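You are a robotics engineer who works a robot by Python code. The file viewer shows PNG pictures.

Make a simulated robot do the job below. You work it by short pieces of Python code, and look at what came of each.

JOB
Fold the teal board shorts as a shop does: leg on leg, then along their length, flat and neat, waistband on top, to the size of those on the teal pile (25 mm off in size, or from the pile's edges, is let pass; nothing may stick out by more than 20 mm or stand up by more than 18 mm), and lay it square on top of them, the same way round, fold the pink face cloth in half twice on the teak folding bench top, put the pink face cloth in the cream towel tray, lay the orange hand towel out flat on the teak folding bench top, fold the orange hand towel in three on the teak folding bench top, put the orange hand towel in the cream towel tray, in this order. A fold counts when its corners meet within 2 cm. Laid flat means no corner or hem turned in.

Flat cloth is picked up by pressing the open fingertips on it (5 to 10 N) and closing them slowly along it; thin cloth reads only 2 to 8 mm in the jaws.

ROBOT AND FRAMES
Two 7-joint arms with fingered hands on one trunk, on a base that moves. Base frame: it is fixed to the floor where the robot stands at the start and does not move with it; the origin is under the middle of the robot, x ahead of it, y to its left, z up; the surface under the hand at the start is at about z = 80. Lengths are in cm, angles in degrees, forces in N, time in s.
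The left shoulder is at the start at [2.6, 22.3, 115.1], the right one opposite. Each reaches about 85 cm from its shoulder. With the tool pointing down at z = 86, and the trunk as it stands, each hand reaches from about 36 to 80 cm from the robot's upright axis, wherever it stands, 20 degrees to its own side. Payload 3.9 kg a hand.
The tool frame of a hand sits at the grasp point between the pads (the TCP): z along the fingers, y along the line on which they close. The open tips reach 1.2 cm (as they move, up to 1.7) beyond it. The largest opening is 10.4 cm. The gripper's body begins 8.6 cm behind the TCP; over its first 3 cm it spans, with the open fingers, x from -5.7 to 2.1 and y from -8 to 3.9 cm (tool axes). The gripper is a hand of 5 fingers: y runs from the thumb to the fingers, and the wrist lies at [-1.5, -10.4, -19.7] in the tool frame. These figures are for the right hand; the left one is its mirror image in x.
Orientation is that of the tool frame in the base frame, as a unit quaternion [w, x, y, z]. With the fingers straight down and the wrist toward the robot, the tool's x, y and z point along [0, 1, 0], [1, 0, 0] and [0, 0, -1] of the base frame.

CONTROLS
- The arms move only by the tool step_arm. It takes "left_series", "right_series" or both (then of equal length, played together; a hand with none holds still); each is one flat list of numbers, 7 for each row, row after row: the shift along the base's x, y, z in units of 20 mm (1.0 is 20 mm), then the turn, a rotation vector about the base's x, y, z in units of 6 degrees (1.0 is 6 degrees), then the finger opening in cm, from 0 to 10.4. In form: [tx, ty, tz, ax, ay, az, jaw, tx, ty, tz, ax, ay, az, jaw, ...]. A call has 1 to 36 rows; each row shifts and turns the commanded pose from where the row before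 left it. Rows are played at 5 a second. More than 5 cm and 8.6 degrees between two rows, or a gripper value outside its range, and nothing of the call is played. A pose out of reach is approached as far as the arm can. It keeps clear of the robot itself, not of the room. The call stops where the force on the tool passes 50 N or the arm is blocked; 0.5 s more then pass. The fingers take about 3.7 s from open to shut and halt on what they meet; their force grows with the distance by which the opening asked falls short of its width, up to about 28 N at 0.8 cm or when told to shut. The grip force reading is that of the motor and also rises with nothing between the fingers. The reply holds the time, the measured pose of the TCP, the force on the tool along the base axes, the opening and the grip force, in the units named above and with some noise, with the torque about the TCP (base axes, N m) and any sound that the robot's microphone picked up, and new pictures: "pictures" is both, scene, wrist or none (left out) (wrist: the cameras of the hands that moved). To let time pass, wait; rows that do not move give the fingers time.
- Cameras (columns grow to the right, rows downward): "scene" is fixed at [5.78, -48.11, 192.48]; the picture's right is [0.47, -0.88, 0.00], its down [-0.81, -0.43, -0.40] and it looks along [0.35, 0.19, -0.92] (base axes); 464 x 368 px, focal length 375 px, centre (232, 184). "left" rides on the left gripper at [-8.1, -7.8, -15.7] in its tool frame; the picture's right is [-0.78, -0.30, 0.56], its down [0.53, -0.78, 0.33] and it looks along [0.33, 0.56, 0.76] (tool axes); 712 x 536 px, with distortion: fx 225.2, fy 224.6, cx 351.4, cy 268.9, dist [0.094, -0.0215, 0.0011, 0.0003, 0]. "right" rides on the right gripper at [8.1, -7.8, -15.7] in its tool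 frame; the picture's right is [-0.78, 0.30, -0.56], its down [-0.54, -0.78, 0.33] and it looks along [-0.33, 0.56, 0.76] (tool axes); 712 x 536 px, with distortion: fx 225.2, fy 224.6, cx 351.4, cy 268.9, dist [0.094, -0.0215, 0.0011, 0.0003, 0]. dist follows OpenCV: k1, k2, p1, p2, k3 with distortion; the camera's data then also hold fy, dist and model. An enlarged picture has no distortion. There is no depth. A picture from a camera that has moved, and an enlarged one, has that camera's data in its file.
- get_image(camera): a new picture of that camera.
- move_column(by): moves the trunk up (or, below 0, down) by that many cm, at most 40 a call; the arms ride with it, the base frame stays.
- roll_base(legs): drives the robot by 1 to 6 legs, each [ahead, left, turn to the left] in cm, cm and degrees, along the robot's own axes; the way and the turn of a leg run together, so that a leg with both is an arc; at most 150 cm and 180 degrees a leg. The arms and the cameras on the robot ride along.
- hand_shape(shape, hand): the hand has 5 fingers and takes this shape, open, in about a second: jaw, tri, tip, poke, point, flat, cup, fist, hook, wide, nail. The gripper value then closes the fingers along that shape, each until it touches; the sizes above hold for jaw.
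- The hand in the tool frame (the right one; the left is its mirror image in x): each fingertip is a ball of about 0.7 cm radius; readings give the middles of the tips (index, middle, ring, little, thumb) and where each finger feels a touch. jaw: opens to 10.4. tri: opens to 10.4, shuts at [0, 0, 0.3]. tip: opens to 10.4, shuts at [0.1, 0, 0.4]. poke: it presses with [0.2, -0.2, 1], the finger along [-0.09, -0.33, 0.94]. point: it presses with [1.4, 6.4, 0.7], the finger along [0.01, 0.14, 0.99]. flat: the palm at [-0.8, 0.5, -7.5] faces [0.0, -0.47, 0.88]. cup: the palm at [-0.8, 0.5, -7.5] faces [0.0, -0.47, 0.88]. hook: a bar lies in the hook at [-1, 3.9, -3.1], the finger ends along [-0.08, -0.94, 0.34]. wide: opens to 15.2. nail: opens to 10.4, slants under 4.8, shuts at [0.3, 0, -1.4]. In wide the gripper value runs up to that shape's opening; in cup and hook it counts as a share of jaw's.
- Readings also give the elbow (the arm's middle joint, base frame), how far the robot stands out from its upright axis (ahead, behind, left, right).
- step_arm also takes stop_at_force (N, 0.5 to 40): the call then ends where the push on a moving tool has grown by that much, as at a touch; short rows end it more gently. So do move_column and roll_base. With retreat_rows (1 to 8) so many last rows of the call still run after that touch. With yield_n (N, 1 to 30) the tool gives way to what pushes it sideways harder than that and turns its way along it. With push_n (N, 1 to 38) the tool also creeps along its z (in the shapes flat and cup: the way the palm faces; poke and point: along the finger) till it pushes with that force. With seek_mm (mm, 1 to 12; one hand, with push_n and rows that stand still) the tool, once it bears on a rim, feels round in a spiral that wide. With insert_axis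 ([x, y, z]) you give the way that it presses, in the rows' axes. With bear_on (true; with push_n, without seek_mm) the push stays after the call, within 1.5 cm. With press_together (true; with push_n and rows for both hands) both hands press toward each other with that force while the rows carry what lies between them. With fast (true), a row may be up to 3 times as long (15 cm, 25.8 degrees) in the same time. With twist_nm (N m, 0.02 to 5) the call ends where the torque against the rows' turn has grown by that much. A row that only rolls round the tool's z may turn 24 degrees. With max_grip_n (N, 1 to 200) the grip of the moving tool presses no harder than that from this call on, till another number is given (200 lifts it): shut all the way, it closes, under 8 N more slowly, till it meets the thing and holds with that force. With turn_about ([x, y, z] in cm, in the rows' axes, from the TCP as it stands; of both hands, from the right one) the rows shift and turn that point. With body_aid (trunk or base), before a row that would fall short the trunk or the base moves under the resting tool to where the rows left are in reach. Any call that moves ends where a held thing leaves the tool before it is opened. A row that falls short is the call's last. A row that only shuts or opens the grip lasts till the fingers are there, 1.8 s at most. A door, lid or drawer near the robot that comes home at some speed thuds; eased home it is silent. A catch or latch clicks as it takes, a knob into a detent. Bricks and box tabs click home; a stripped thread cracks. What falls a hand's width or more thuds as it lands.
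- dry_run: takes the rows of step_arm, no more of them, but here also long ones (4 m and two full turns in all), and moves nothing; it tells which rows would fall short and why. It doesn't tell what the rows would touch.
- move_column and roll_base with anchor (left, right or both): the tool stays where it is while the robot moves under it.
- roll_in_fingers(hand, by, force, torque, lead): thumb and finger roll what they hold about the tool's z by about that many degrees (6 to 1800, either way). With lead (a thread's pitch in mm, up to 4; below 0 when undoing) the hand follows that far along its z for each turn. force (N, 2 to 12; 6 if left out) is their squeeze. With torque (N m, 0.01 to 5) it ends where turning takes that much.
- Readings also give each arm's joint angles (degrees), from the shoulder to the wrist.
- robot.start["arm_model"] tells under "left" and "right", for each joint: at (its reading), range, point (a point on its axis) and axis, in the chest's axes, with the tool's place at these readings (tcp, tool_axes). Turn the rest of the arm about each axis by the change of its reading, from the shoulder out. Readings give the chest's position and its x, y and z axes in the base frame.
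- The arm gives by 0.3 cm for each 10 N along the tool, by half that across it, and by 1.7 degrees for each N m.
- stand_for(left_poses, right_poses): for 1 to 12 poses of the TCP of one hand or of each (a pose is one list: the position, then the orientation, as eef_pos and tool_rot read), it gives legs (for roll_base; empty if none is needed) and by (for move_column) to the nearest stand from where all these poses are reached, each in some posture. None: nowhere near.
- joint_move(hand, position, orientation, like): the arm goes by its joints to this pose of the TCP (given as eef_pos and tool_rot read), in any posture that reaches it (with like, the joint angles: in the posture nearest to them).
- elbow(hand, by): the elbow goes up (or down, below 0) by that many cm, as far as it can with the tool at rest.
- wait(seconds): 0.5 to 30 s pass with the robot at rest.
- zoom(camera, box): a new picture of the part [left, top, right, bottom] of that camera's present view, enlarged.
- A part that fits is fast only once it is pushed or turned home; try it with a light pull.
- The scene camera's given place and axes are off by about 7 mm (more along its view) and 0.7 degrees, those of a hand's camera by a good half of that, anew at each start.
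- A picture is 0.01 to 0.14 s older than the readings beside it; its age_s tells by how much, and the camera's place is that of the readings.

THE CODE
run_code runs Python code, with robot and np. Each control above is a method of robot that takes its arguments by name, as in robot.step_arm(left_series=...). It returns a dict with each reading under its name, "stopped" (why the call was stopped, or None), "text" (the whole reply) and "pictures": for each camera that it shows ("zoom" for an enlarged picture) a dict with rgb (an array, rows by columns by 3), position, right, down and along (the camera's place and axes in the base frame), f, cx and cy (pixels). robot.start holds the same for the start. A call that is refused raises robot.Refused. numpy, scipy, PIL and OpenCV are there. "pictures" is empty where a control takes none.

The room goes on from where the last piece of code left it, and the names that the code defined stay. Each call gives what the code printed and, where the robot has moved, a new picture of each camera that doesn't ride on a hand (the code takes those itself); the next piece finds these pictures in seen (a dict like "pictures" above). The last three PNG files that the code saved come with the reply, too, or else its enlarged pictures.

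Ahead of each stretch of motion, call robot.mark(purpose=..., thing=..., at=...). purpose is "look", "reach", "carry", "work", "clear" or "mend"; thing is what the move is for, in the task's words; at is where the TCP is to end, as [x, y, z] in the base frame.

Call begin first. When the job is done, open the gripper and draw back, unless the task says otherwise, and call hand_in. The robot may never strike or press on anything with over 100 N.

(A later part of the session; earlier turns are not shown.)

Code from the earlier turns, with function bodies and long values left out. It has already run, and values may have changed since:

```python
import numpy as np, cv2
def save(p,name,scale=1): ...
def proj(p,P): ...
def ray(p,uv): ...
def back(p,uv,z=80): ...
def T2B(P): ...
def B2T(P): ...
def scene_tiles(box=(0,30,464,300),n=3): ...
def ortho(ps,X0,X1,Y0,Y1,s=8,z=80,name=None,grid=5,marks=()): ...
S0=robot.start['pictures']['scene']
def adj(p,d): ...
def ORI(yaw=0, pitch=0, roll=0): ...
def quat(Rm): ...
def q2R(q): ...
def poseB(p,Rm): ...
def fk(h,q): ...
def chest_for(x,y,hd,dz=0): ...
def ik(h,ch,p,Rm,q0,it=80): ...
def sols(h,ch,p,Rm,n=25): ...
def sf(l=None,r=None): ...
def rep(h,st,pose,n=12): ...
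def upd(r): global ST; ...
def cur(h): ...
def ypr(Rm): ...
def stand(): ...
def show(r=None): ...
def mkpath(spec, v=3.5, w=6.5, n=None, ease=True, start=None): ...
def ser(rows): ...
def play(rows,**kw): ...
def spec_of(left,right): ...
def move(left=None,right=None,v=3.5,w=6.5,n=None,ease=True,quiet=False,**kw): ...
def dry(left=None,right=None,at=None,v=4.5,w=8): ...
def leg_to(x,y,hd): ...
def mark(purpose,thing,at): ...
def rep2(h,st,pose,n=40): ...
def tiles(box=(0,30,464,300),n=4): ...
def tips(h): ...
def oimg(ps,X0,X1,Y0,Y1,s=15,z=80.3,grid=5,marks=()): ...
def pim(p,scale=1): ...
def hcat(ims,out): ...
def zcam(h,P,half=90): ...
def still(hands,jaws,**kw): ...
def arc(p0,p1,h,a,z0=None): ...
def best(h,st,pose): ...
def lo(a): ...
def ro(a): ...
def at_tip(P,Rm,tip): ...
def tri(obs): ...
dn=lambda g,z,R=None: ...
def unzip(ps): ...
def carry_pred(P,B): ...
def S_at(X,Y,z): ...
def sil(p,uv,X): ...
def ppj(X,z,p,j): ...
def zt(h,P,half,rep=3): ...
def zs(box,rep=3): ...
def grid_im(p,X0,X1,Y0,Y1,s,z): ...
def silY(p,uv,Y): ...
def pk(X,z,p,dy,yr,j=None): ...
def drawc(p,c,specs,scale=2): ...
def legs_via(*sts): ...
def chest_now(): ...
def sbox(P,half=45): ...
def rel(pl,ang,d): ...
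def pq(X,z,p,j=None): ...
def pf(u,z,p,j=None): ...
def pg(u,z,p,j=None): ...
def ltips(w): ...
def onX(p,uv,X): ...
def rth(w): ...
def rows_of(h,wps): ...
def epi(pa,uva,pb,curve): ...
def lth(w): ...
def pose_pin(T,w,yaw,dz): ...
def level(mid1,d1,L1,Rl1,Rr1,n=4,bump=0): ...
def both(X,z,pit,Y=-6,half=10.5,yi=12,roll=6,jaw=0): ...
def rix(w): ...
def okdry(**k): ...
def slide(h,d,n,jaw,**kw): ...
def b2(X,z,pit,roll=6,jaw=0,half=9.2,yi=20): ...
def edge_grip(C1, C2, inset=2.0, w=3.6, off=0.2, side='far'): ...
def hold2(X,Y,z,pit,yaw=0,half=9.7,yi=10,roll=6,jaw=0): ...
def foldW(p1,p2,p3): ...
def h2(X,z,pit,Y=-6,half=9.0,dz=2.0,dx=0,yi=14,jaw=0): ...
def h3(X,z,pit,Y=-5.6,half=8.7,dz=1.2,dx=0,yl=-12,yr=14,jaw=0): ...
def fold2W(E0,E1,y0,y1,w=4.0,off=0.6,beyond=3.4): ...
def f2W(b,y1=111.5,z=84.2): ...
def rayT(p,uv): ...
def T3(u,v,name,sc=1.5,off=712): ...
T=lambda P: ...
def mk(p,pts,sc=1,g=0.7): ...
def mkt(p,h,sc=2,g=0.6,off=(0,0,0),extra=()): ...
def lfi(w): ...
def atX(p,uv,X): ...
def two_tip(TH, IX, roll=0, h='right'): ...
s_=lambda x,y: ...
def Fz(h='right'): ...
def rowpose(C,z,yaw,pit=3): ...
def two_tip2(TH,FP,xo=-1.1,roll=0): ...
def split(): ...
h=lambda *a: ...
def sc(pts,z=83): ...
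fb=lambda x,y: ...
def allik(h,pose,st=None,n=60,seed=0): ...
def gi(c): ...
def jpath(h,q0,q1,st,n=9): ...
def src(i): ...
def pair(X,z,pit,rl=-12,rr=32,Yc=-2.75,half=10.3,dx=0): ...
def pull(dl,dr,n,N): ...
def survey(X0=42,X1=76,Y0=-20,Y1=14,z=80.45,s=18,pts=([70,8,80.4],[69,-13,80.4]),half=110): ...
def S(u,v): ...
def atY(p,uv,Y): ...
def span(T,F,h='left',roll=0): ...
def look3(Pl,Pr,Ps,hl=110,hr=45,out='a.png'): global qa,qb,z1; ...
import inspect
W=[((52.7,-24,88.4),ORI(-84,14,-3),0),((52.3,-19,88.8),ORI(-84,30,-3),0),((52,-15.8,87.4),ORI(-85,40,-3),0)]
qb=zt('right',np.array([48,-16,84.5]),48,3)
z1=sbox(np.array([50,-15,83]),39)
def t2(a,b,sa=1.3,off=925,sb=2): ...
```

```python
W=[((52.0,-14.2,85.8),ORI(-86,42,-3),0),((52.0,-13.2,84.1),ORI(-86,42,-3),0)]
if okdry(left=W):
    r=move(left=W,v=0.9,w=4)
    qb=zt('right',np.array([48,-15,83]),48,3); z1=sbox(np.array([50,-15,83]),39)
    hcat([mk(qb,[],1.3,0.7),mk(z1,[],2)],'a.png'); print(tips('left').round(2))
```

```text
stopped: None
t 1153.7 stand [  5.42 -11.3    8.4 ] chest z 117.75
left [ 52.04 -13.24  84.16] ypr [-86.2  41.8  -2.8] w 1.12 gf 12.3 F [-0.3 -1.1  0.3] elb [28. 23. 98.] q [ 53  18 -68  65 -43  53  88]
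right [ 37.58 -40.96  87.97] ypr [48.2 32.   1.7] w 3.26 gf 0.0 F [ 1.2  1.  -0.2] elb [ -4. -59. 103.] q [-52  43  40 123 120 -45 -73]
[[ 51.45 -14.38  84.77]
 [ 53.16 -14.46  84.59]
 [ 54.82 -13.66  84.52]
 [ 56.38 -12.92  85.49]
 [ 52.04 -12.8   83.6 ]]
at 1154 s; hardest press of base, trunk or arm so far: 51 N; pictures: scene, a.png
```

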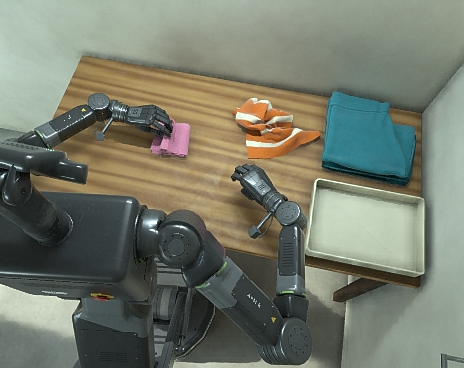

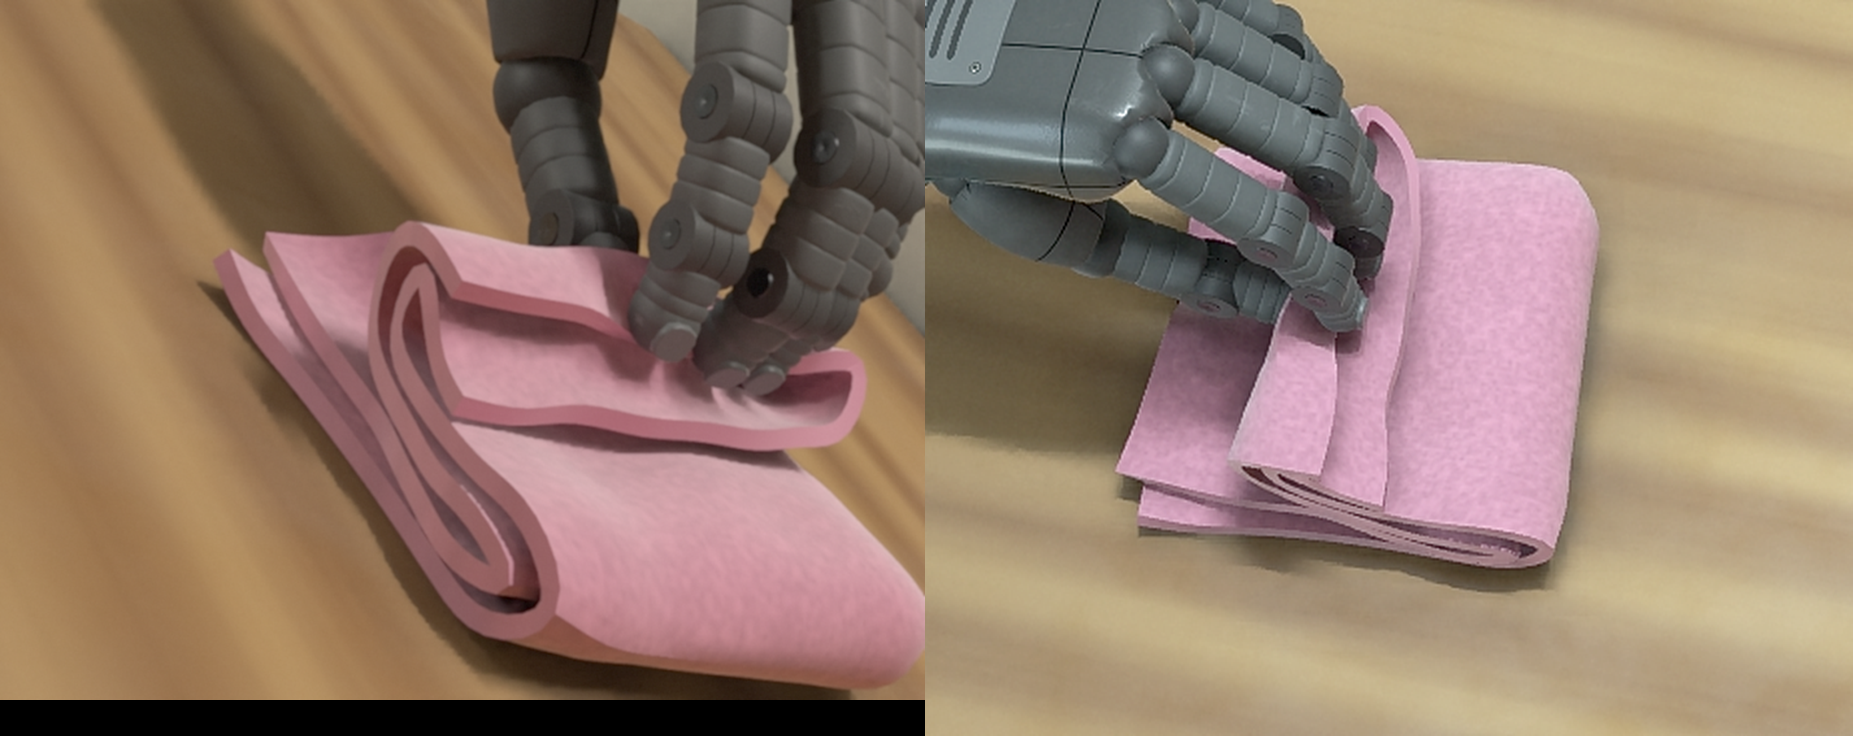

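```python
for n_,a,b in [('BL',(265,233),(1116,470)),('BR',(230,250),(1139,513)),('AL',(463,283),(1321,473)),('AR',(462,398),(1385,505)),('ridge',(400,228),(1229,465)),('crease',(553,595),(1556,545))]:
    print(n_,t2(a,b))
```

```text
BL (array([47.26, -8.96, 81.36]), [1.4, 0.7])
BR (array([46.16, -9.93, 81.18]), [1.6, 0.7])
AL (array([ 46.69, -15.59,  84.58]), [1.3, 0.4])
AR (array([ 46.74, -17.16,  83.2 ]), [2.5, 0.9])
ridge (array([ 46.8 , -12.94,  84.05]), [4.8, 2.0])
crease (array([ 46.74, -21.88,  82.52]), [8.0, 3.0])
at 1154 s; hardest press of base, trunk or arm so far: 51 N; pictures: none, as the robot has not moved
```

```python
th=tips('left')[4]+[0,0.15,0]
mark('clear','pink face cloth',(51,-3,88))
W=[(*at_tip(th,ORI(-86,p_,-3),lth(w_)),w_) for p_,w_ in [(39,2.2),(33,3.6),(28,5.0),(27,5.6)]]
if okdry(left=W):
    r=move(left=W,n=11,ease=False); r=still(['left'],[5.6]*2)
    qb=zt('right',np.array([48,-15,83]),48,3); z1=sbox(np.array([50,-15,83]),39); qa=zt('left',np.array([51,-12,83]),120,2)
    hcat([mk(qb,[],1,0.7),mk(z1,[],1.3),mk(qa,[],0.8,0.7)],'a.png'); print(tips('left').round(2))
```

```text
stopped: None
t 1156.3 stand [  5.42 -11.3    8.4 ] chest z 117.75
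left [ 52.27 -15.72  85.43] ypr [-85.9  27.2  -3.2] w 5.41 gf 0.0 F [-0.2 -0.8  0.1] elb [ 31.  23. 103.] q [ 65  17 -81  71 -54  45 108]
right [ 37.59 -40.97  87.96] ypr [48.2 32.   1.7] w 3.26 gf 0.1 F [ 1.1  0.9 -0.5] elb [ -4. -59. 103.] q [-52  43  40 123 120 -44 -73]
[[ 51.93 -18.94  86.74]
 [ 53.65 -18.98  86.59]
 [ 55.29 -18.65  86.86]
 [ 56.85 -18.35  87.97]
 [ 52.09 -12.66  83.47]]
at 1157 s; hardest press of base, trunk or arm so far: 51 N; pictures: scene, a.png
```

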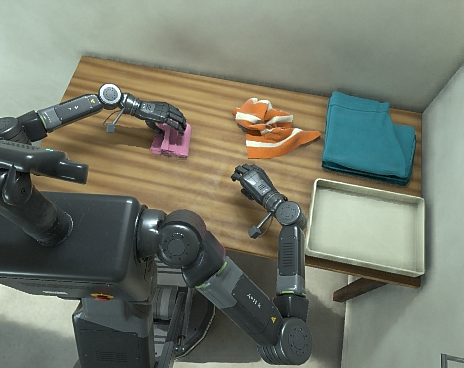

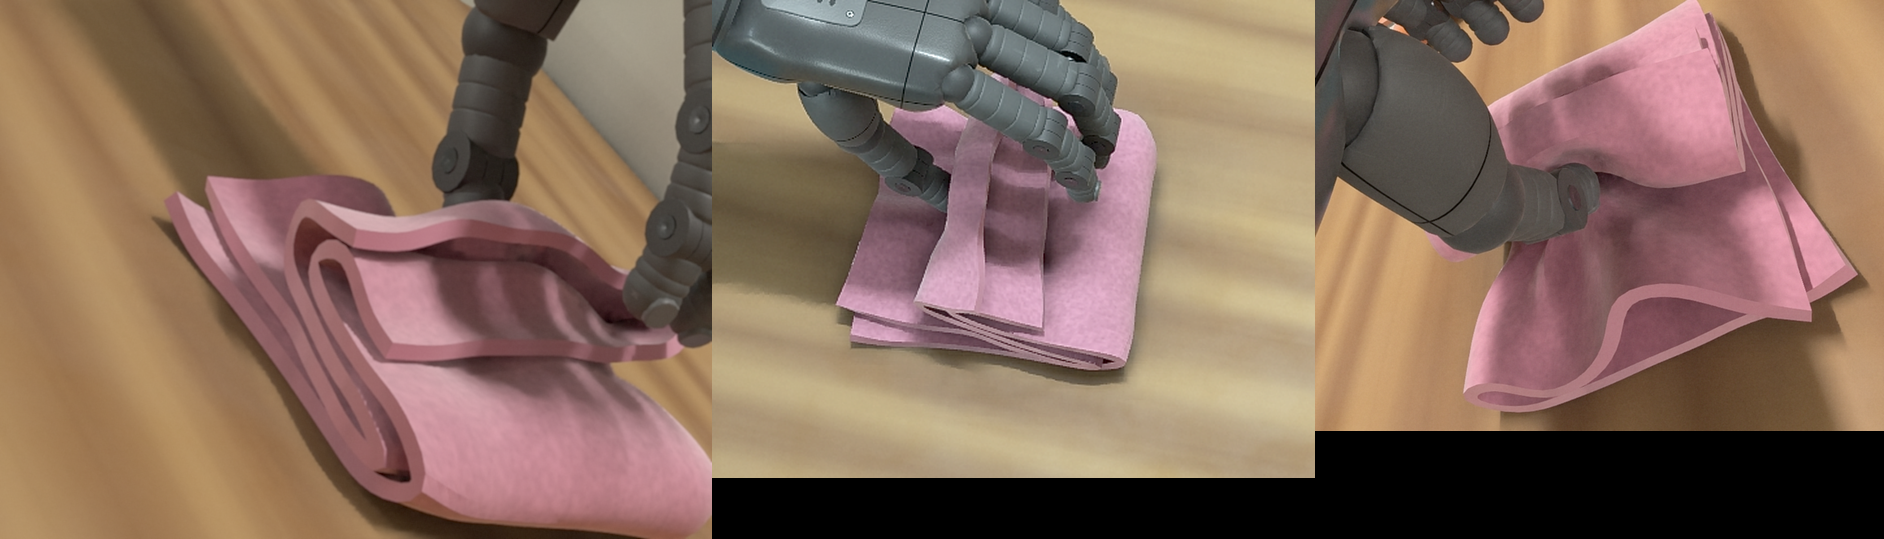

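```python
qb=zt('right',np.array([51,-16,83.5]),55,3); z1=sbox(np.array([52,-15,83]),39)
hcat([mk(qb,[],1.3,0.6),mk(z1,[],2)],'a.png')
```

```text
at 1157 s; hardest press of base, trunk or arm so far: 51 N; pictures: a.png
```

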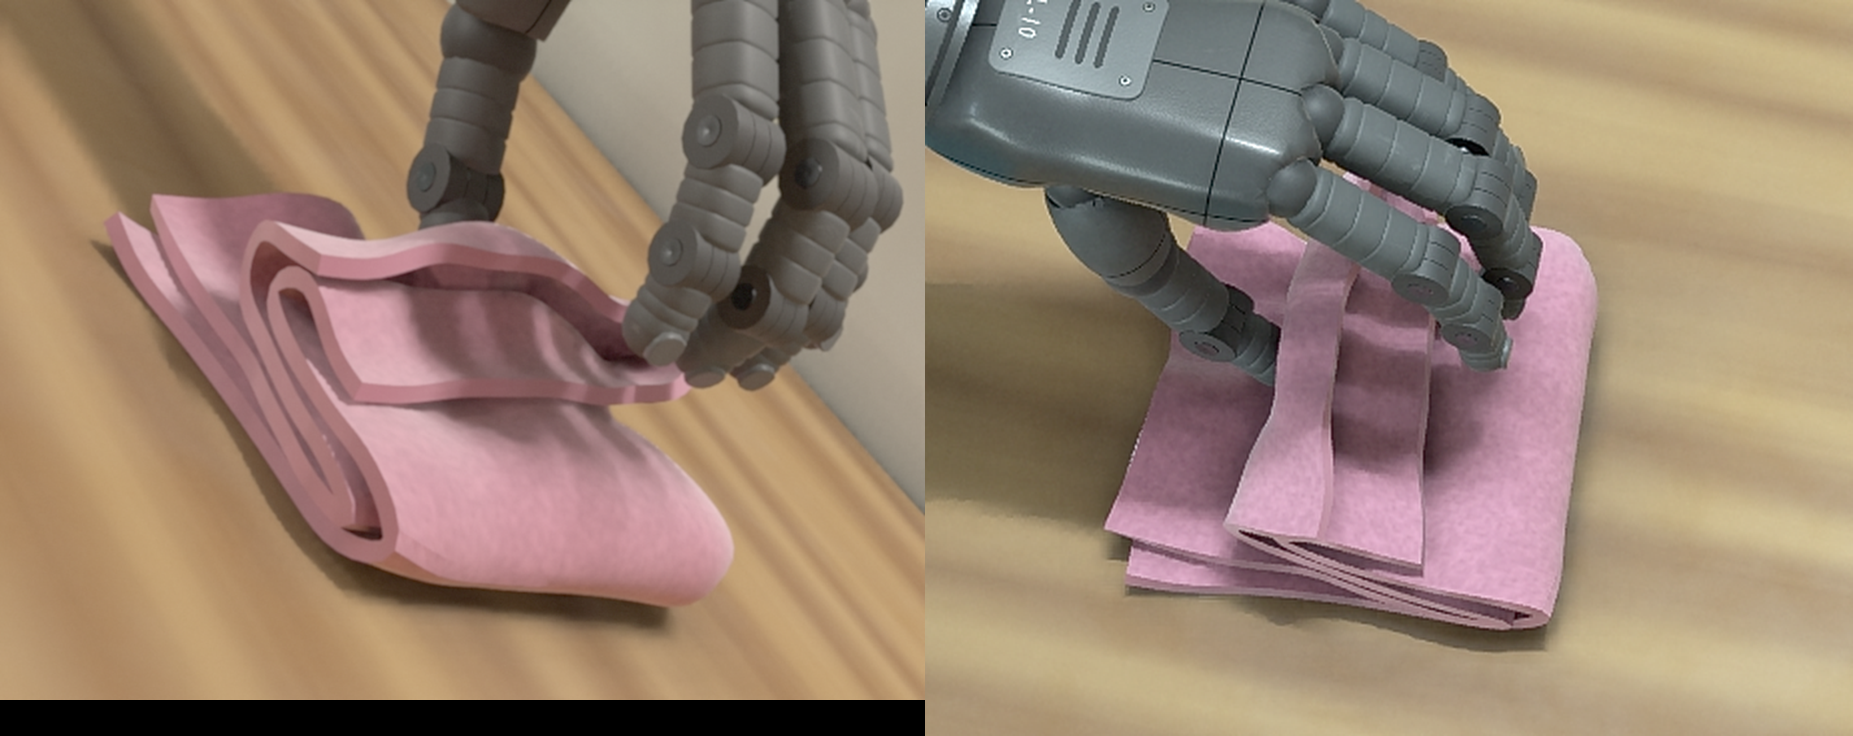

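```python
print('AR',t2((358,385),(1422,561)),'AL',t2((322,262),(1318,536)),'crease',t2((397,520),(1551,612)))
E=np.array([((1422-925)/2,561/2),((1419-925)/2,480/2),((1426-925)/2,400/2),((1432-925)/2,330/2),((1436-925)/2,230/2)],float)
for uv in ((420,386),(480,378),(540,383),(600,388),(660,387)): print(epi(qb,(uv[0]/1.3,uv[1]/1.3),z1,E))
E=np.array([((1318-925)/2,536/2),((1327-925)/2,480/2),((1328-925)/2,400/2),((1340-925)/2,310/2),((1355-925)/2,262/2)],float)
for uv in ((380,258),(440,244),(500,248),(560,268),(610,298)): print('L',epi(qb,(uv[0]/1.3,uv[1]/1.3),z1,E))
print(lfi(3),lth(3),lfi(5.4),lth(5.4))
```

```text
AR (array([ 47.11, -18.43,  83.16]), [3.6, 1.5]) AL (array([ 46.82, -15.77,  84.24]), [0.2, 0.1]) crease (array([ 46.56, -22.12,  82.51]), [6.9, 2.9])
(array([ 48.75, -18.02,  83.37]), [0.7, 0.2], array([247., 253.]))
(array([ 50.21, -17.76,  83.88]), [0.3, 0.3], array([248., 225.]))
(array([ 52.03, -17.46,  84.11]), [0.6, 0.4], array([251., 194.]))
(array([ 54.1 , -17.07,  84.33]), [0.1, 0.1], array([254., 160.]))
(array([ 56.23, -16.63,  84.7 ]), [0.3, 0.1], array([255., 123.]))
L (array([ 48.01, -15.73,  84.77]), [0.4, 0.1], array([200., 244.]))
L (array([ 49.21, -15.59,  85.5 ]), [0.5, 0.4], array([201., 219.]))
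L (array([ 50.93, -15.26,  85.83]), [0.4, 0.3], array([203., 188.]))
L (array([ 53.02, -14.93,  85.84]), [0.4, 0.3], array([208., 155.]))
L (array([ 54.79, -14.91,  85.65]), [2.9, 1.7], array([215., 131.]))
[0.   2.2  0.37] [ 0.   -2.29  0.28] [0.   3.4  0.37] [ 0.   -3.49  0.28]
at 1157 s; hardest press of base, trunk or arm so far: 51 N; pictures: none, as the robot has not moved
```

```python
mark('work','pink face cloth: turn the flap of the second fold over',(52,-8,85))
X=52.0
def sp(T,F,roll=-2): return span((X-0.1,*T),(X+0.35,*F),roll=roll)
W=[sp((-11.3,83.9),(-19.3,85.0)),sp((-10.3,84.9),(-18.9,83.5)),sp((-8.6,85.3),(-17.0,83.45)),sp((-7.0,85.6),(-15.3,83.95))]
print([(w[0].round(1),ypr(w[1]).round(0),round(w[2],1)) for w in W])
if okdry(left=W):
    r=move(left=W,v=0.9,w=4.5)
    qb=zt('right',np.array([51,-15,83.5]),55,3); z1=sbox(np.array([52,-15,83]),39); qa=zt('left',np.array([51,-13,83]),110,2)
    hcat([mk(qb,[],1,0.7),mk(z1,[],1.3),mk(qa,[],0.8,0.7)],'a.png'); print(tips('left').round(2))
```

```text
[(array([ 52.1, -15.3,  84.8]), array([-87.,   8.,  -2.]), np.float64(6.6)), (array([ 52.1, -14.7,  84.5]), array([-87.,  -9.,  -2.]), np.float64(7.2)), (array([ 52.1, -12.9,  84.7]), array([-87., -12.,  -2.]), np.float64(7.1)), (array([ 52.1, -11.3,  85.1]), array([-87., -11.,  -2.]), np.float64(7.0))]
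stopped: None
t 1160.1 stand [  5.42 -11.3    8.4 ] chest z 117.75
left [ 52.18 -11.28  85.1 ] ypr [-87.  -10.9  -1.9] w 6.94 gf 0.0 F [-0.  -0.8 -0.3] elb [ 36.  19. 115.] q [  88    8 -105   72  -71   53  142]
right [ 37.6  -40.97  87.95] ypr [48.2 32.   1.7] w 3.26 gf 0.0 F [ 1.   0.9 -0.4] elb [ -4. -59. 103.] q [-52  43  39 123 120 -44 -73]
[[ 51.76 -15.33  84.01]
 [ 53.4  -15.34  83.86]
 [ 55.2  -15.35  84.21]
 [ 56.64 -15.71  85.4 ]
 [ 51.95  -6.89  85.63]]
at 1160 s; hardest press of base, trunk or arm so far: 51 N; pictures: scene, a.png
```

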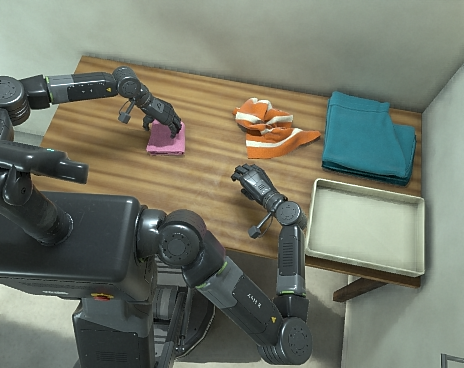

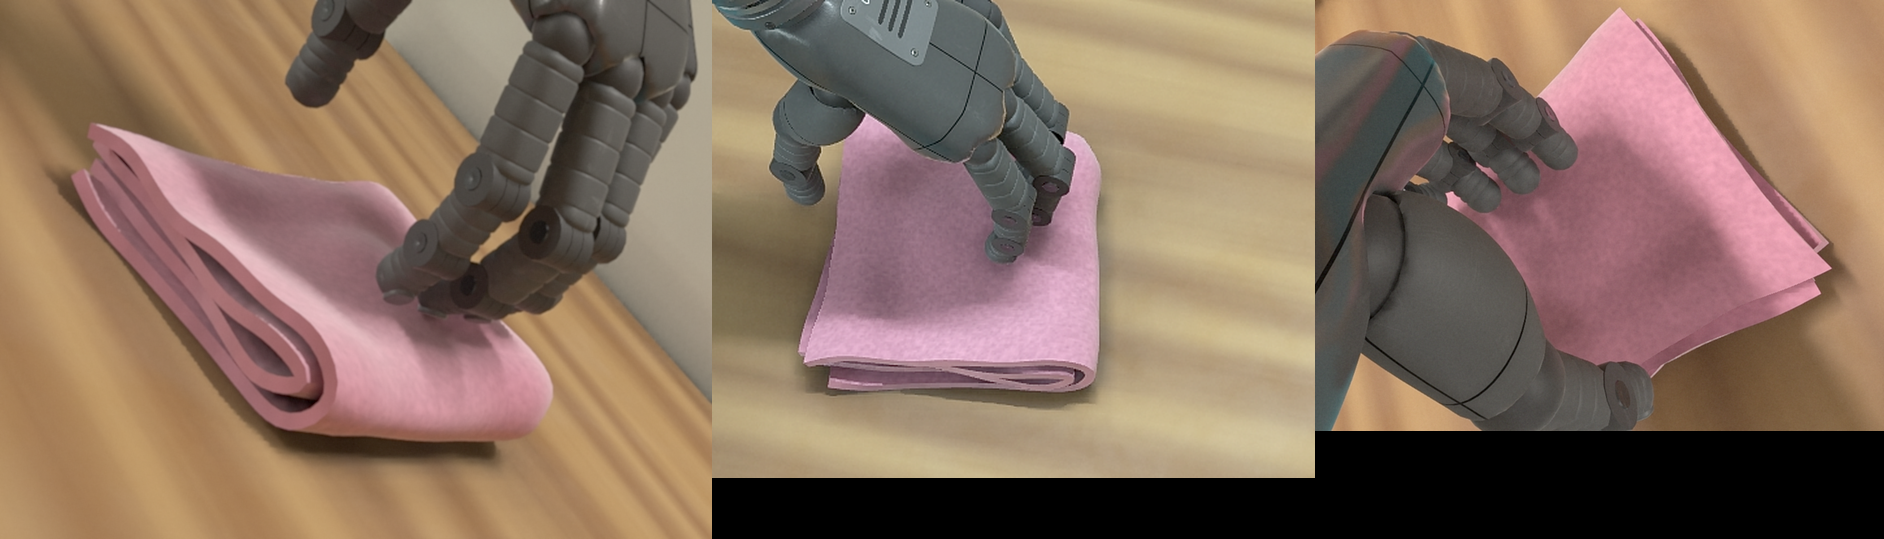

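```python
P=np.array([46.8,-9.3,82])
qb=zt('right',P,16,4); qa=zt('left',P,32,4); z1=sbox(P+[2,-2,0],39)
hcat([mk(qb,[],0.9,0.6),mk(qa,[],0.9,0.6),mk(z1,[],1.35)],'a.png')
im=z1['rgb']; u=proj(z1,T2B(P)); print(u)
from PIL import Image
Image.fromarray(im[int(u[1])-50:int(u[1])+50,int(u[0])-50:int(u[0])+70]).resize((840,700),Image.BICUBIC).save('b.png')
```

```text
[162.46 225.1 ]
Traceback (most recent call last):
  File "code507", line 6, in <module>
    Image.fromarray(im[int(u[1])-50:int(u[1])+50,int(u[0])-50:int(u[0])+70]).resize((840,700),Image.BICUBIC).save('b.png')
    ~~~~~~~~~~~~~~~^^^^^^^^^^^^^^^^^^^^^^^^^^^^^^^^^^^^^^^^^^^^^^^^^^^^^^^^^
TypeError: Cannot handle this data type: (1, 1, 3), <f8
at 1160 s; hardest press of base, trunk or arm so far: 51 N; pictures: a.png
```

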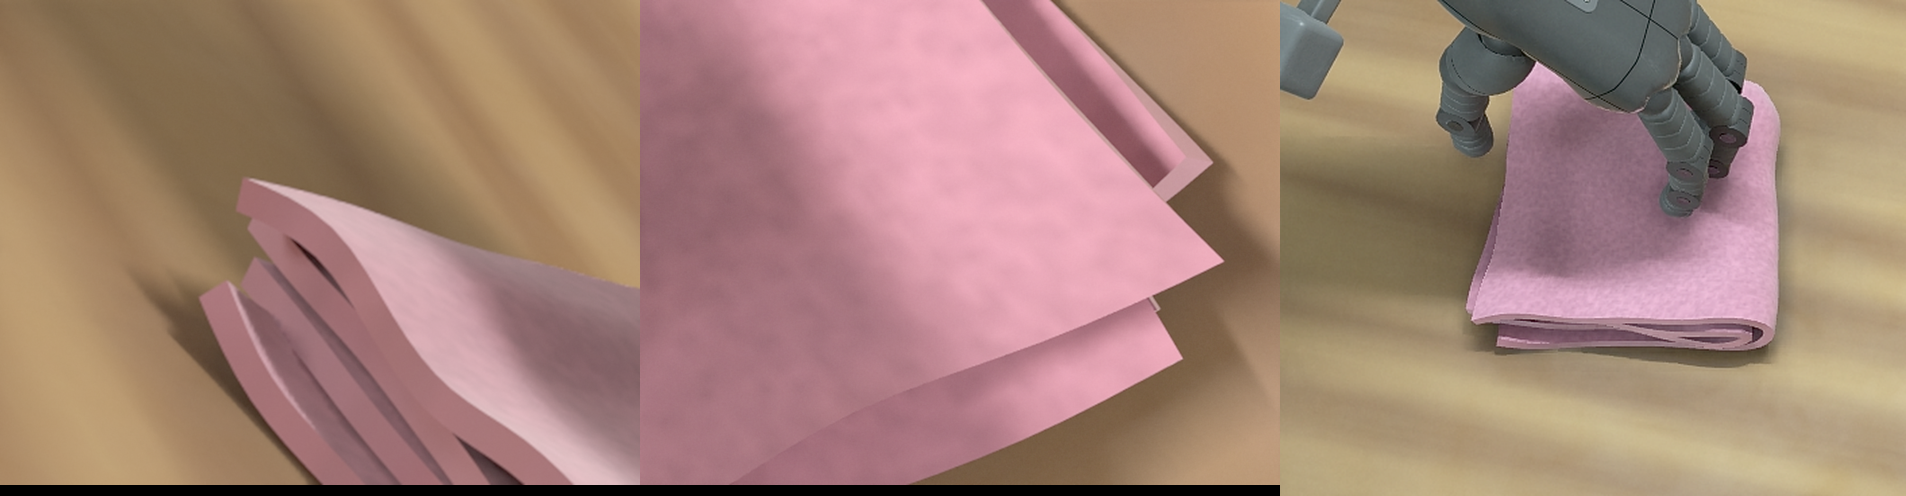

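```python
C={}
for n_,a,b in [('AR',(247,178),(1224,261)),('AL',(256,215),(1183,358)),('BL',(255,257),(1157,308)),('BR',(232,282),(1190,157))]:
    C[n_],e=tri([(qb,(a[0]/.9,a[1]/.9)),(qa,((b[0]-640)/.9,b[1]/.9))]); print(n_,C[n_].round(2),e)
import itertools
def pair(C):
    for a,b in itertools.combinations(C,2): print(a,b,round(np.linalg.norm(C[a]-C[b]),2),round(np.linalg.norm((C[a]-C[b])[:2]),2))
pair(C)
```

```text
AR [45.5  -8.53 82.32] [29.8, 47.9]
AL [46.17 -8.01 81.69] [29.1, 46.3]
BL [46.17 -8.46 81.32] [27.9, 43.2]
BR [45.39 -9.47 81.32] [32.5, 48.7]
AR AL 1.06 0.85
AR BL 1.21 0.68
AR BR 1.38 0.95
AL BL 0.58 0.45
AL BR 1.7 1.66
BL BR 1.28 1.28
at 1160 s; hardest press of base, trunk or arm so far: 51 N; pictures: none, as the robot has not moved
```

```python
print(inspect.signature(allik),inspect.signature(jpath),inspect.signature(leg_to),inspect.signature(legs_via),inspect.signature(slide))
import re
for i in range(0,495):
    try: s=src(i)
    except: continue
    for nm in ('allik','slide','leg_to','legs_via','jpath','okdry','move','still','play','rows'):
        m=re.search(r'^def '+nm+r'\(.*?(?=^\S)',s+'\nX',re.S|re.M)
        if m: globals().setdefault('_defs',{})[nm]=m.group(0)
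for k,v in _defs.items(): print(v)
print([j['range'] for j in robot.start['arm_model']['right']['joints']] if 'joints' in robot.start['arm_model']['right'] else robot.start['arm_model']['right'])
```

```text
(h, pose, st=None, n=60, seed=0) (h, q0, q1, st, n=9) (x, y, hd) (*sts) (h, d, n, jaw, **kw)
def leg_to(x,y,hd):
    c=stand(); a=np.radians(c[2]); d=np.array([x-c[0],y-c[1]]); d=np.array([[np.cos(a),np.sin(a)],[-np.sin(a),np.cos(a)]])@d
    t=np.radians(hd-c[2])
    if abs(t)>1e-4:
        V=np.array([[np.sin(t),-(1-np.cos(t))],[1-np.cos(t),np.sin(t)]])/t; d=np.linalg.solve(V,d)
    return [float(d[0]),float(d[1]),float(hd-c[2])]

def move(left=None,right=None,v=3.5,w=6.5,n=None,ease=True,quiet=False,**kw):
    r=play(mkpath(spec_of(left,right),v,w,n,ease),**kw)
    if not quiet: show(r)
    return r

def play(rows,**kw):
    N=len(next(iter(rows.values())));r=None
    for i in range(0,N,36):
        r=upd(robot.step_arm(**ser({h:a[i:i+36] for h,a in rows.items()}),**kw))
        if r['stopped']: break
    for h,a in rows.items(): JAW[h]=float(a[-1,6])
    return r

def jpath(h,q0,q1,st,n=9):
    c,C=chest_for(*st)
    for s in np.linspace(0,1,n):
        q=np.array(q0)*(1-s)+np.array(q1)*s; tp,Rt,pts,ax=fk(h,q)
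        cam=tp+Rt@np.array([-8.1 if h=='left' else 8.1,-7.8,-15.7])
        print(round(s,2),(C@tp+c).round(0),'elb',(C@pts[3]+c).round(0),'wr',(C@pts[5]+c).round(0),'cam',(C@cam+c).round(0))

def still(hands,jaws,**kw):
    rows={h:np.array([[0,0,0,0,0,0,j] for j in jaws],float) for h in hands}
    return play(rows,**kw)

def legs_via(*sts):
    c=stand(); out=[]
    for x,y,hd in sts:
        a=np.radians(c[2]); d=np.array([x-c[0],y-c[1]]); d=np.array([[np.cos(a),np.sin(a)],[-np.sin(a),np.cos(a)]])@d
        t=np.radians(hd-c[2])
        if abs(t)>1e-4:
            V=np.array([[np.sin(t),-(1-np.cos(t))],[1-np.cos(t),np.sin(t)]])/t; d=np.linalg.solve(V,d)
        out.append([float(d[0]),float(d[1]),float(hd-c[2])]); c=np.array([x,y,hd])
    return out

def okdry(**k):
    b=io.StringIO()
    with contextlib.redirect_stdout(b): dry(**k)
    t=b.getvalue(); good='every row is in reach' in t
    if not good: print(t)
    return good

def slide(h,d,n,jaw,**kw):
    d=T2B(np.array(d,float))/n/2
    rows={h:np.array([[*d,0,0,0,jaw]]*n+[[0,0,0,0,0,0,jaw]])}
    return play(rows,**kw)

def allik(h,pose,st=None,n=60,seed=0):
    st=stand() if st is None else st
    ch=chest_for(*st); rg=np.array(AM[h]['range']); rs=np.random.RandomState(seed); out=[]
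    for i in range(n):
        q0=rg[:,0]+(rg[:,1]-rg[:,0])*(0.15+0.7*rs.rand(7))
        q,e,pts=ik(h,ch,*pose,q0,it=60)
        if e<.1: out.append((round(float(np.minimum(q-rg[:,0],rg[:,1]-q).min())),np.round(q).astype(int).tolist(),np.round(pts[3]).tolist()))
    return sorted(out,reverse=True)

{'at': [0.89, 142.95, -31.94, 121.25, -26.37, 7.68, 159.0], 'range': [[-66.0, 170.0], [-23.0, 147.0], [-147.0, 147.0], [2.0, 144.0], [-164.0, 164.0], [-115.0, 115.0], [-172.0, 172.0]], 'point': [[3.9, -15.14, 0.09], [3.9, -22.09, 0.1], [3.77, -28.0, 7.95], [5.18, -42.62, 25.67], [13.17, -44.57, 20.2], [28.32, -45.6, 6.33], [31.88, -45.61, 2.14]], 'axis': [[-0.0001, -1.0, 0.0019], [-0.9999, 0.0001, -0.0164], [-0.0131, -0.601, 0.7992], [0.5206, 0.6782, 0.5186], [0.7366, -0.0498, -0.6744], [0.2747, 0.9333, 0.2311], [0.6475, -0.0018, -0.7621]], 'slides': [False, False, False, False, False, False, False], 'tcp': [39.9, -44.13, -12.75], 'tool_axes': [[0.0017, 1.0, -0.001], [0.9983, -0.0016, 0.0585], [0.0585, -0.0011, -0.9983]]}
at 1160 s; hardest press of base, trunk or arm so far: 51 N; pictures: none, as the robot has not moved
```

```python
for st_ in [(-14,-11,8),(-18,-8,8),(-22,-5,8),(-18,5,0),(-20,8,0)]:
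    print('STAND',st_)
    for nm,ps in [('press',((51.7,-16,83),ORI(-10,0,0))),('end',((22,-14,83),ORI(80,0,0))),('clamp',((17.3,-16,81.3),ORI(0,55,0))),('clamp25',((17.3,-16,81.3),ORI(25,55,0)))]:
        o=allik('right',(np.array(ps[0],float),ps[1]),st=st_,n=14)
        print('  ',nm,o[:2])
```

```text
STAND (-14, -11, 8)
   press [(44, [76, 24, -84, 72, 40, -71, 74], [23.0, -40.0, 106.0]), (32, [53, 11, -39, 72, 9, -83, 49], [18.0, -34.0, 95.0])]
   end [(20, [40, 45, -53, 124, 63, -68, -9], [11.0, -52.0, 96.0]), (20, [25, 31, -33, 124, 57, -84, -19], [6.0, -47.0, 89.0])]
   clamp [(23, [-1, 31, -75, 121, -89, -85, 90], [-7.0, -48.0, 86.0]), (23, [-37, 5, -34, 121, -118, -41, 101], [-27.0, -37.0, 89.0])]
   clamp25 [(18, [-2, 48, -71, 126, -89, -59, 105], [-6.0, -56.0, 92.0]), (18, [-34, 26, -30, 126, 67, 24, -65], [-22.0, -48.0, 90.0])]
STAND (-18, -8, 8)
   press [(46, [81, 23, -91, 61, 48, -62, 69], [20.0, -36.0, 108.0]), (35, [58, 12, -38, 61, 12, -76, 44], [16.0, -31.0, 98.0])]
   end [(27, [44, 49, -53, 117, 72, -64, -18], [7.0, -51.0, 99.0]), (27, [30, 38, -34, 117, 66, -78, -23], [4.0, -47.0, 92.0])]
   clamp [(22, [1, 36, -70, 122, -83, -81, 93], [-10.0, -47.0, 88.0]), (22, [-35, 2, -24, 122, -115, -30, 102], [-31.0, -33.0, 88.0])]
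   clamp25 [(19, [0, 53, -65, 125, -86, -55, 111], [-9.0, -55.0, 94.0]), (19, [-34, 19, -15, 125, 43, 10, -37], [-28.0, -42.0, 89.0])]
STAND (-22, -5, 8)
   press [(43, [84, 20, -97, 47, 58, -53, 60], [16.0, -31.0, 110.0]), (34, [64, 11, -38, 47, 16, -67, 39], [13.0, -28.0, 101.0])]
   end [(34, [47, 51, -53, 110, 80, -63, -27], [3.0, -49.0, 100.0]), (34, [35, 43, -36, 110, 73, -75, -30], [1.0, -46.0, 95.0])]
   clamp [(22, [4, 41, -65, 122, -77, -77, 97], [-12.0, -46.0, 89.0]), (22, [-32, -1, -14, 122, -111, -20, 102], [-33.0, -28.0, 87.0])]
   clamp25 [(22, [3, 58, -61, 122, -84, -51, 118], [-11.0, -53.0, 96.0]), (22, [-29, 23, -11, 122, 46, 8, -33], [-28.0, -41.0, 88.0])]
STAND (-18, 5, 0)
   press [(48, [83, 25, -95, 56, 57, -52, 55], [15.0, -29.0, 110.0]), (39, [60, 16, -38, 56, 21, -68, 33], [13.0, -25.0, 99.0])]
   end [(34, [47, 58, -54, 110, 90, -63, -41], [-1.0, -44.0, 102.0]), (23, [24, 36, -16, 110, -107, 92, 134], [-4.0, -36.0, 91.0])]
   clamp [(19, [-1, 56, -63, 125, -80, -70, 110], [-16.0, -43.0, 95.0]), (19, [-37, 10, -5, 125, 56, 13, -51], [-34.0, -22.0, 89.0])]
   clamp25 [(24, [1, 70, -61, 120, -98, -50, 140], [-14.0, -47.0, 102.0]), (24, [-32, 46, -12, 120, 44, 21, -16], [-27.0, -40.0, 95.0])]
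STAND (-20, 8, 0)
   press [(45, [85, 23, -99, 47, 66, -46, 47], [13.0, -25.0, 110.0]), (39, [64, 16, -38, 46, 24, -63, 27], [12.0, -22.0, 101.0])]
   end [(40, [48, 59, -53, 104, 95, -64, -48], [-3.0, -41.0, 103.0]), (25, [27, 40, -17, 104, -103, 90, 130], [-5.0, -35.0, 92.0])]
   clamp [(21, [0, 60, -60, 123, -78, -68, 116], [-17.0, -42.0, 97.0]), (21, [-33, 2, 5, 123, -30, 6, 34], [-35.0, -16.0, 88.0])]
   clamp25 [(28, [-30, 51, -12, 116, 45, 23, -10], [-27.0, -39.0, 96.0]), (28, [-31, 43, -5, 116, 21, 18, 10], [-29.0, -36.0, 94.0])]
at 1160 s; hardest press of base, trunk or arm so far: 51 N; pictures: none, as the robot has not moved
```

```python
p,Rm=cur('left')
mark('clear','pink face cloth',(45,12,94))
L1=[(p+[0,0.3,3.5],ORI(-85,-7,-2),6.5),((50,0,92),ORI(-60,3,0),5),((46,13,94),ORI(-25,8,0),4)]
R1=[((39,-39,89),ORI(44,28,2),3.6),((42,-34,90),ORI(34,20,1),4.6),((46,-27,90),ORI(20,10,0),5.5)]
if okdry(left=L1,right=R1):
    r=move(left=L1,right=R1,v=2.4,w=7,max_grip_n=1)
    P=np.array([46.8,-9.3,82]); z1=sbox(np.array([52,-15,82.]),39); qb=zt('right',np.array([51,-15,82]),90,3); qa=zt('left',np.array([50,-13,82]),50,3)
    hcat([mk(qa,[],0.8,0.7),mk(qb,[],0.8,0.7),oimg([z1],42,64,-27,-3,s=23,z=82)],'a.png')
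```

```text
rows 9 left hand would fall short: row 6, 7, 8, 9 (row 6: joint 3, 7 at its end (1 is at the shoulder); short by 1.0 cm and 3.0 degrees; another posture of the arm reaches the last pose; with body_aid the robot looks for a place from which the rows are in reach)
at 1160 s; hardest press of base, trunk or arm so far: 51 N; pictures: scene
```

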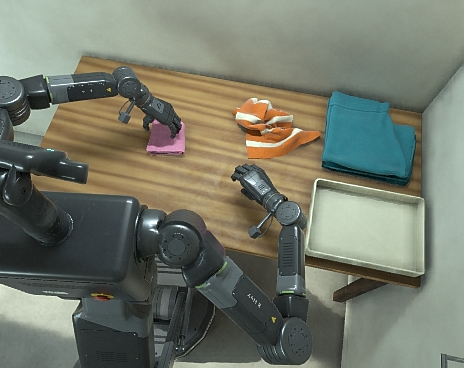

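```python
for L1 in ([(p+[0,0.3,3.5],ORI(-85,-3,-2),6.5),((51,-3,92),ORI(-70,20,0),5),((47,10,94),ORI(-35,25,0),4)],
           [(p+[0,0.3,3.5],ORI(-85,-3,-2),6.5),((51,-3,92),ORI(-75,22,0),5),((47,8,94),ORI(-55,30,0),4)]):
    if okdry(left=L1,right=R1):
        r=move(left=L1,right=R1,v=2.4,w=7,max_grip_n=1)
        P=np.array([46.8,-9.3,82]); z1=sbox(np.array([52,-15,82.]),39); qb=zt('right',np.array([51,-15,82]),90,3); qa=zt('left',np.array([50,-13,82]),50,3)
        hcat([mk(qa,[],0.8,0.7),mk(qb,[],0.8,0.7),oimg([z1],42,64,-27,-3,s=23,z=82)],'a.png'); break
```

```text
stopped: None
t 1166.3 stand [  5.42 -11.3    8.4 ] chest z 117.76
left [46.93 10.03 94.04] ypr [-35.1  25.2  -0.2] w 4.13 gf 0.1 F [ 0.2 -0.5  0.1] elb [11. 21. 87.] q [  13   16    4  126 -128   80  157]
right [ 45.97 -27.03  89.97] ypr [20.1 10.1  0.3] w 5.38 gf 0.0 F [ 1.   0.9 -0.1] elb [ 17. -54.  93.] q [  5  41 -12 141  26 -81  29]
at 1166 s; hardest press of base, trunk or arm so far: 51 N; pictures: scene, a.png
```

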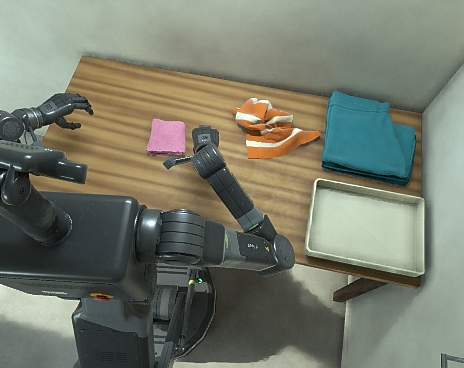

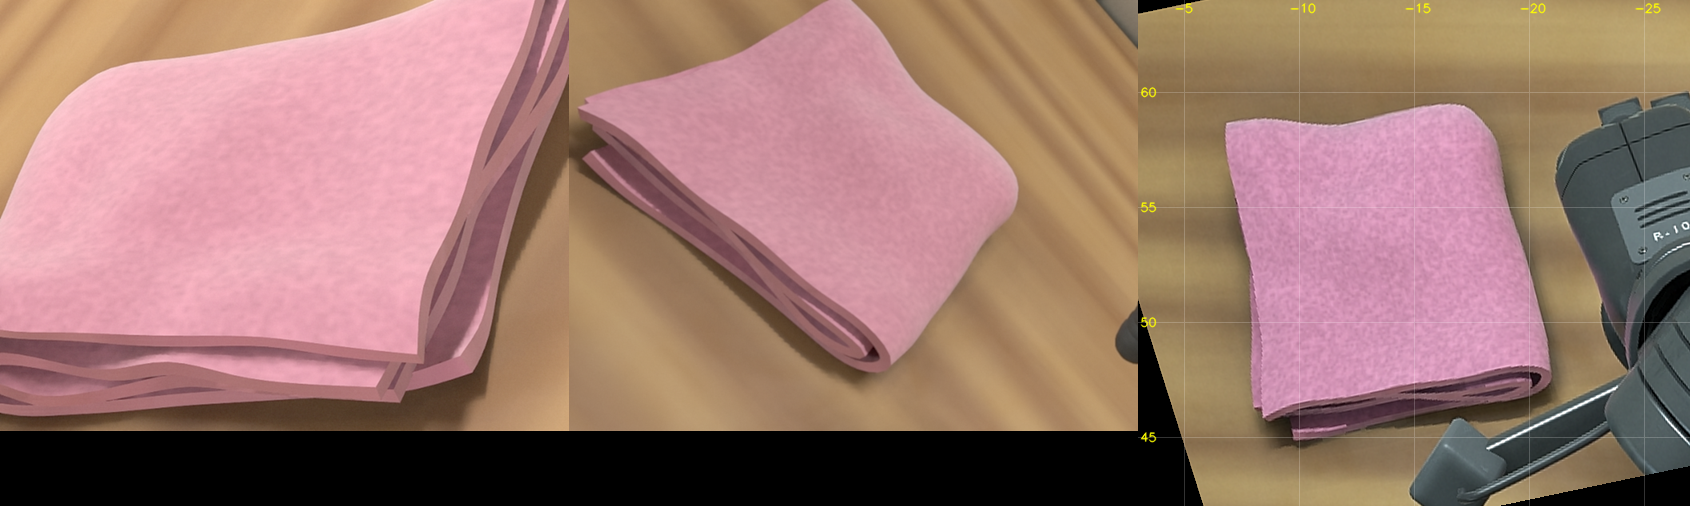

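```python
P=np.array([46.0,-8.6,81.8])
qb=zt('right',P,28,4); qa=zt('left',P,20,4)
u=proj(S0,T2B(P)); z1=zs([int(u[0]-49),int(u[1]-39),int(u[0]+49),int(u[1]+39)],5)
u=proj(z1,T2B(P)); x0,y0=int(u[0])-50,int(u[1])-45; print(x0,y0)
im=Image.fromarray(np.clip(z1['rgb'],0,255).astype(np.uint8)[y0:y0+90,x0:x0+100]).resize((600,540),Image.BICUBIC)
hcat([mk(qb,[],0.9,0.6),mk(qa,[],0.9,0.6),im],'a.png')
```

```text
166 150
at 1166 s; hardest press of base, trunk or arm so far: 51 N; pictures: a.png
```

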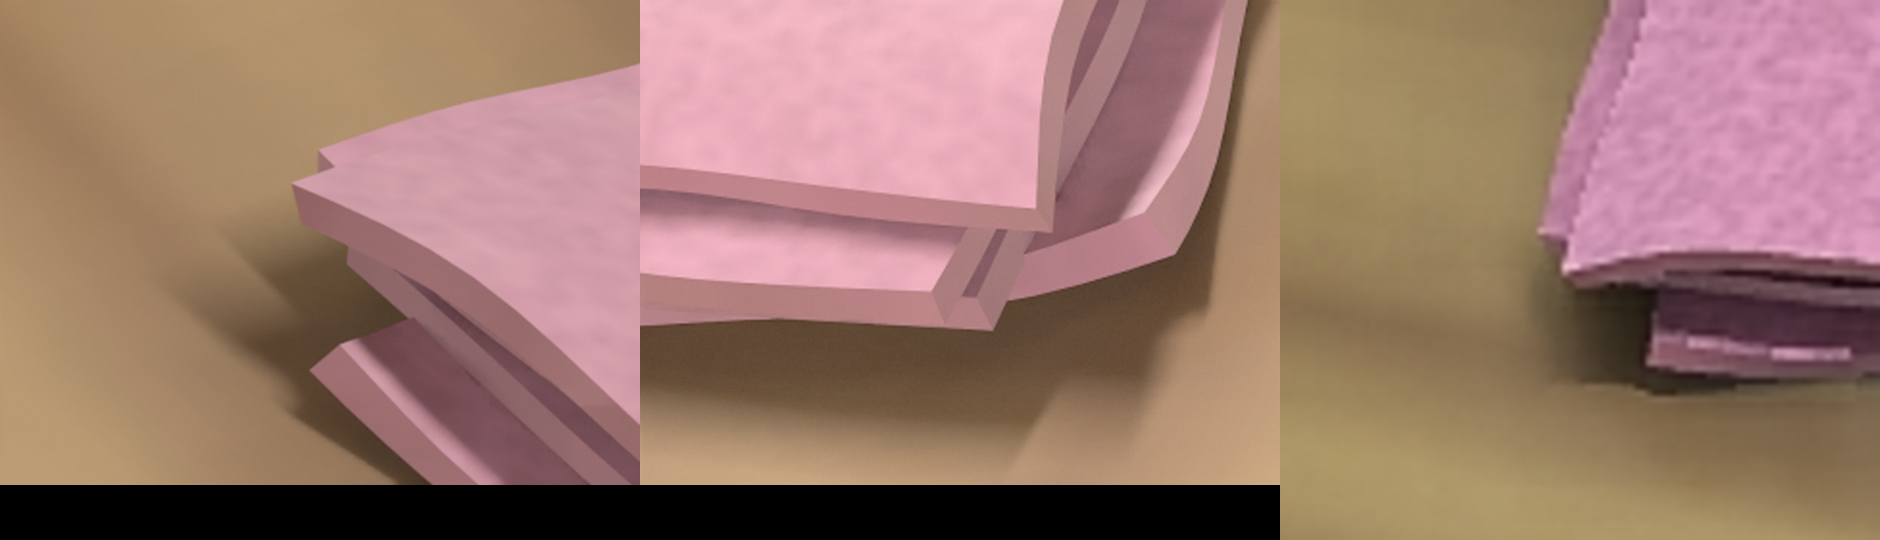

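```python
obsC={'AR':((293,184),(1037,209),(1564,266)),'AL':((319,150),(932,291),(1540,230)),'BR':((341,344),(1145,213),(1652,335))}
def relC(obsC,cams_,ref='AR'):
    # pixel residuals of the reference corner are taken out as camera offsets
    P,e=tri([(c,f(uv)) for (c,f),uv in zip(cams_,obsC[ref]) if uv is not None])
    offs=[np.array(proj(c,T2B(P)))-np.array(f(uv)) if uv is not None else 0 for (c,f),uv in zip(cams_,obsC[ref])]
    C={}
    for k,o in obsC.items():
        C[k],e=tri([(c,np.array(f(uv))+d) for (c,f),uv,d in zip(cams_,o,offs) if uv is not None]); print(k,C[k].round(2),e)
    pair(C); return C
cams3=[(qb,lambda a:(a[0]/.9,a[1]/.9)),(qa,lambda a:((a[0]-640)/.9,a[1]/.9)),(z1,lambda a:((a[0]-1280)/6+x0,a[1]/6+y0))]
obsC['BL']=((352,232),(978,297),None)
C=relC(obsC,cams3)
```

```text
AR [45.71 -8.51 82.38] [0.2, 0.2, 0.0]
AL [46.35 -7.95 81.93] [1.9, 3.2, 0.4]
BR [45.55 -9.42 81.36] [3.0, 1.3, 0.5]
BL [46.38 -8.41 81.35] [0.4, 0.8]
AR AL 0.97 0.86
AR BR 1.37 0.92
AR BL 1.23 0.68
AL BR 1.77 1.67
AL BL 0.74 0.46
BR BL 1.31 1.31
at 1166 s; hardest press of base, trunk or arm so far: 51 N; pictures: none, as the robot has not moved
```

```python
mark('reach','pink face cloth: to slide it to the bench edge',(52.7,-14.7,83))
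st1=(-19,-6,8.4)
PW=[((50,-20,89),ORI(8,4,0),5.5),((52.7,-14.7,85.5),ORI(-5,0,0),5.5),((52.7,-14.7,83.3),ORI(-5,0,0),5.5)]
r=upd(robot.roll_base(legs=[leg_to(*st1)],anchor='right')); show(r)
print(okdry(right=PW+[((34,-14,82.6),ORI(5,0,0),5.5),((21.6,-13,82.6),ORI(78,0,0),5.5)]))
```

```text
stopped: None
t 1172.0 stand [-18.92  -6.38   8.1 ] chest z 117.77
left [22.79 15.27 93.94] ypr [-35.1  25.2  -0.2] w 4.13 gf 0.0 F [-0.2 -0.7 -0.1] elb [-13.  27.  87.] q [  13   16    4  126 -128   80  157]
right [ 46.19 -27.16  89.91] ypr [20.   9.9  0.3] w 5.38 gf 0.1 F [ 0.9  1.  -0.1] elb [  7. -43.  97.] q [ 40  34 -19  86  40 -66   3]
True
at 1172 s; hardest press of base, trunk or arm so far: 51 N; pictures: scene
```

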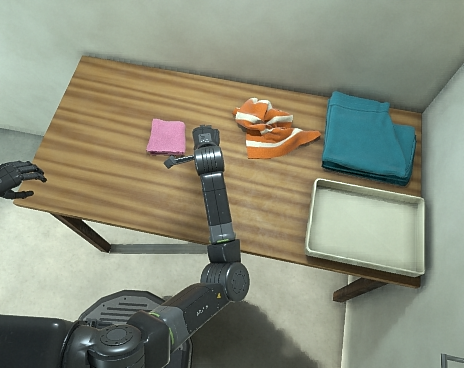

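```python
r=move(right=PW,v=2.2,w=6,max_grip_n=1,quiet=True)
r=still(['right'],[5.5]*5,push_n=6); show(r); print(tips('right').round(2))
qa=zt('left',np.array([50,-13,82]),40,3); qb=zt('right',np.array([50,-13,82]),130,2); z1=sbox(np.array([52,-15,82.]),39)
hcat([mk(qa,[],1,0.7),mk(qb,[],1,0.7),mkt(z1,'right',1)],'a.png')
```

```text
stopped: None
t 1176.4 stand [-18.92  -6.38   8.1 ] chest z 117.77
left [22.76 15.38 93.93] ypr [-35.2  25.3  -0.3] w 4.13 gf 0.0 F [-0.  -0.5  0. ] elb [-13.  27.  87.] q [  13   16    4  126 -128   80  157]
right [ 52.65 -14.67  82.82] ypr [-4.8  0.5 -0.2] w 5.5 gf 0.0 F [0.3 1.2 4.6] elb [ 14. -27. 100.] q [ 57   8 -30  50   9 -66  33]
[[ 56.13 -14.4   82.39]
 [ 56.05 -16.04  82.43]
 [ 55.97 -17.74  82.86]
 [ 55.88 -19.28  84.06]
 [ 49.14 -14.4   82.45]]
at 1176 s; hardest press of base, trunk or arm so far: 51 N; pictures: scene, a.png
```

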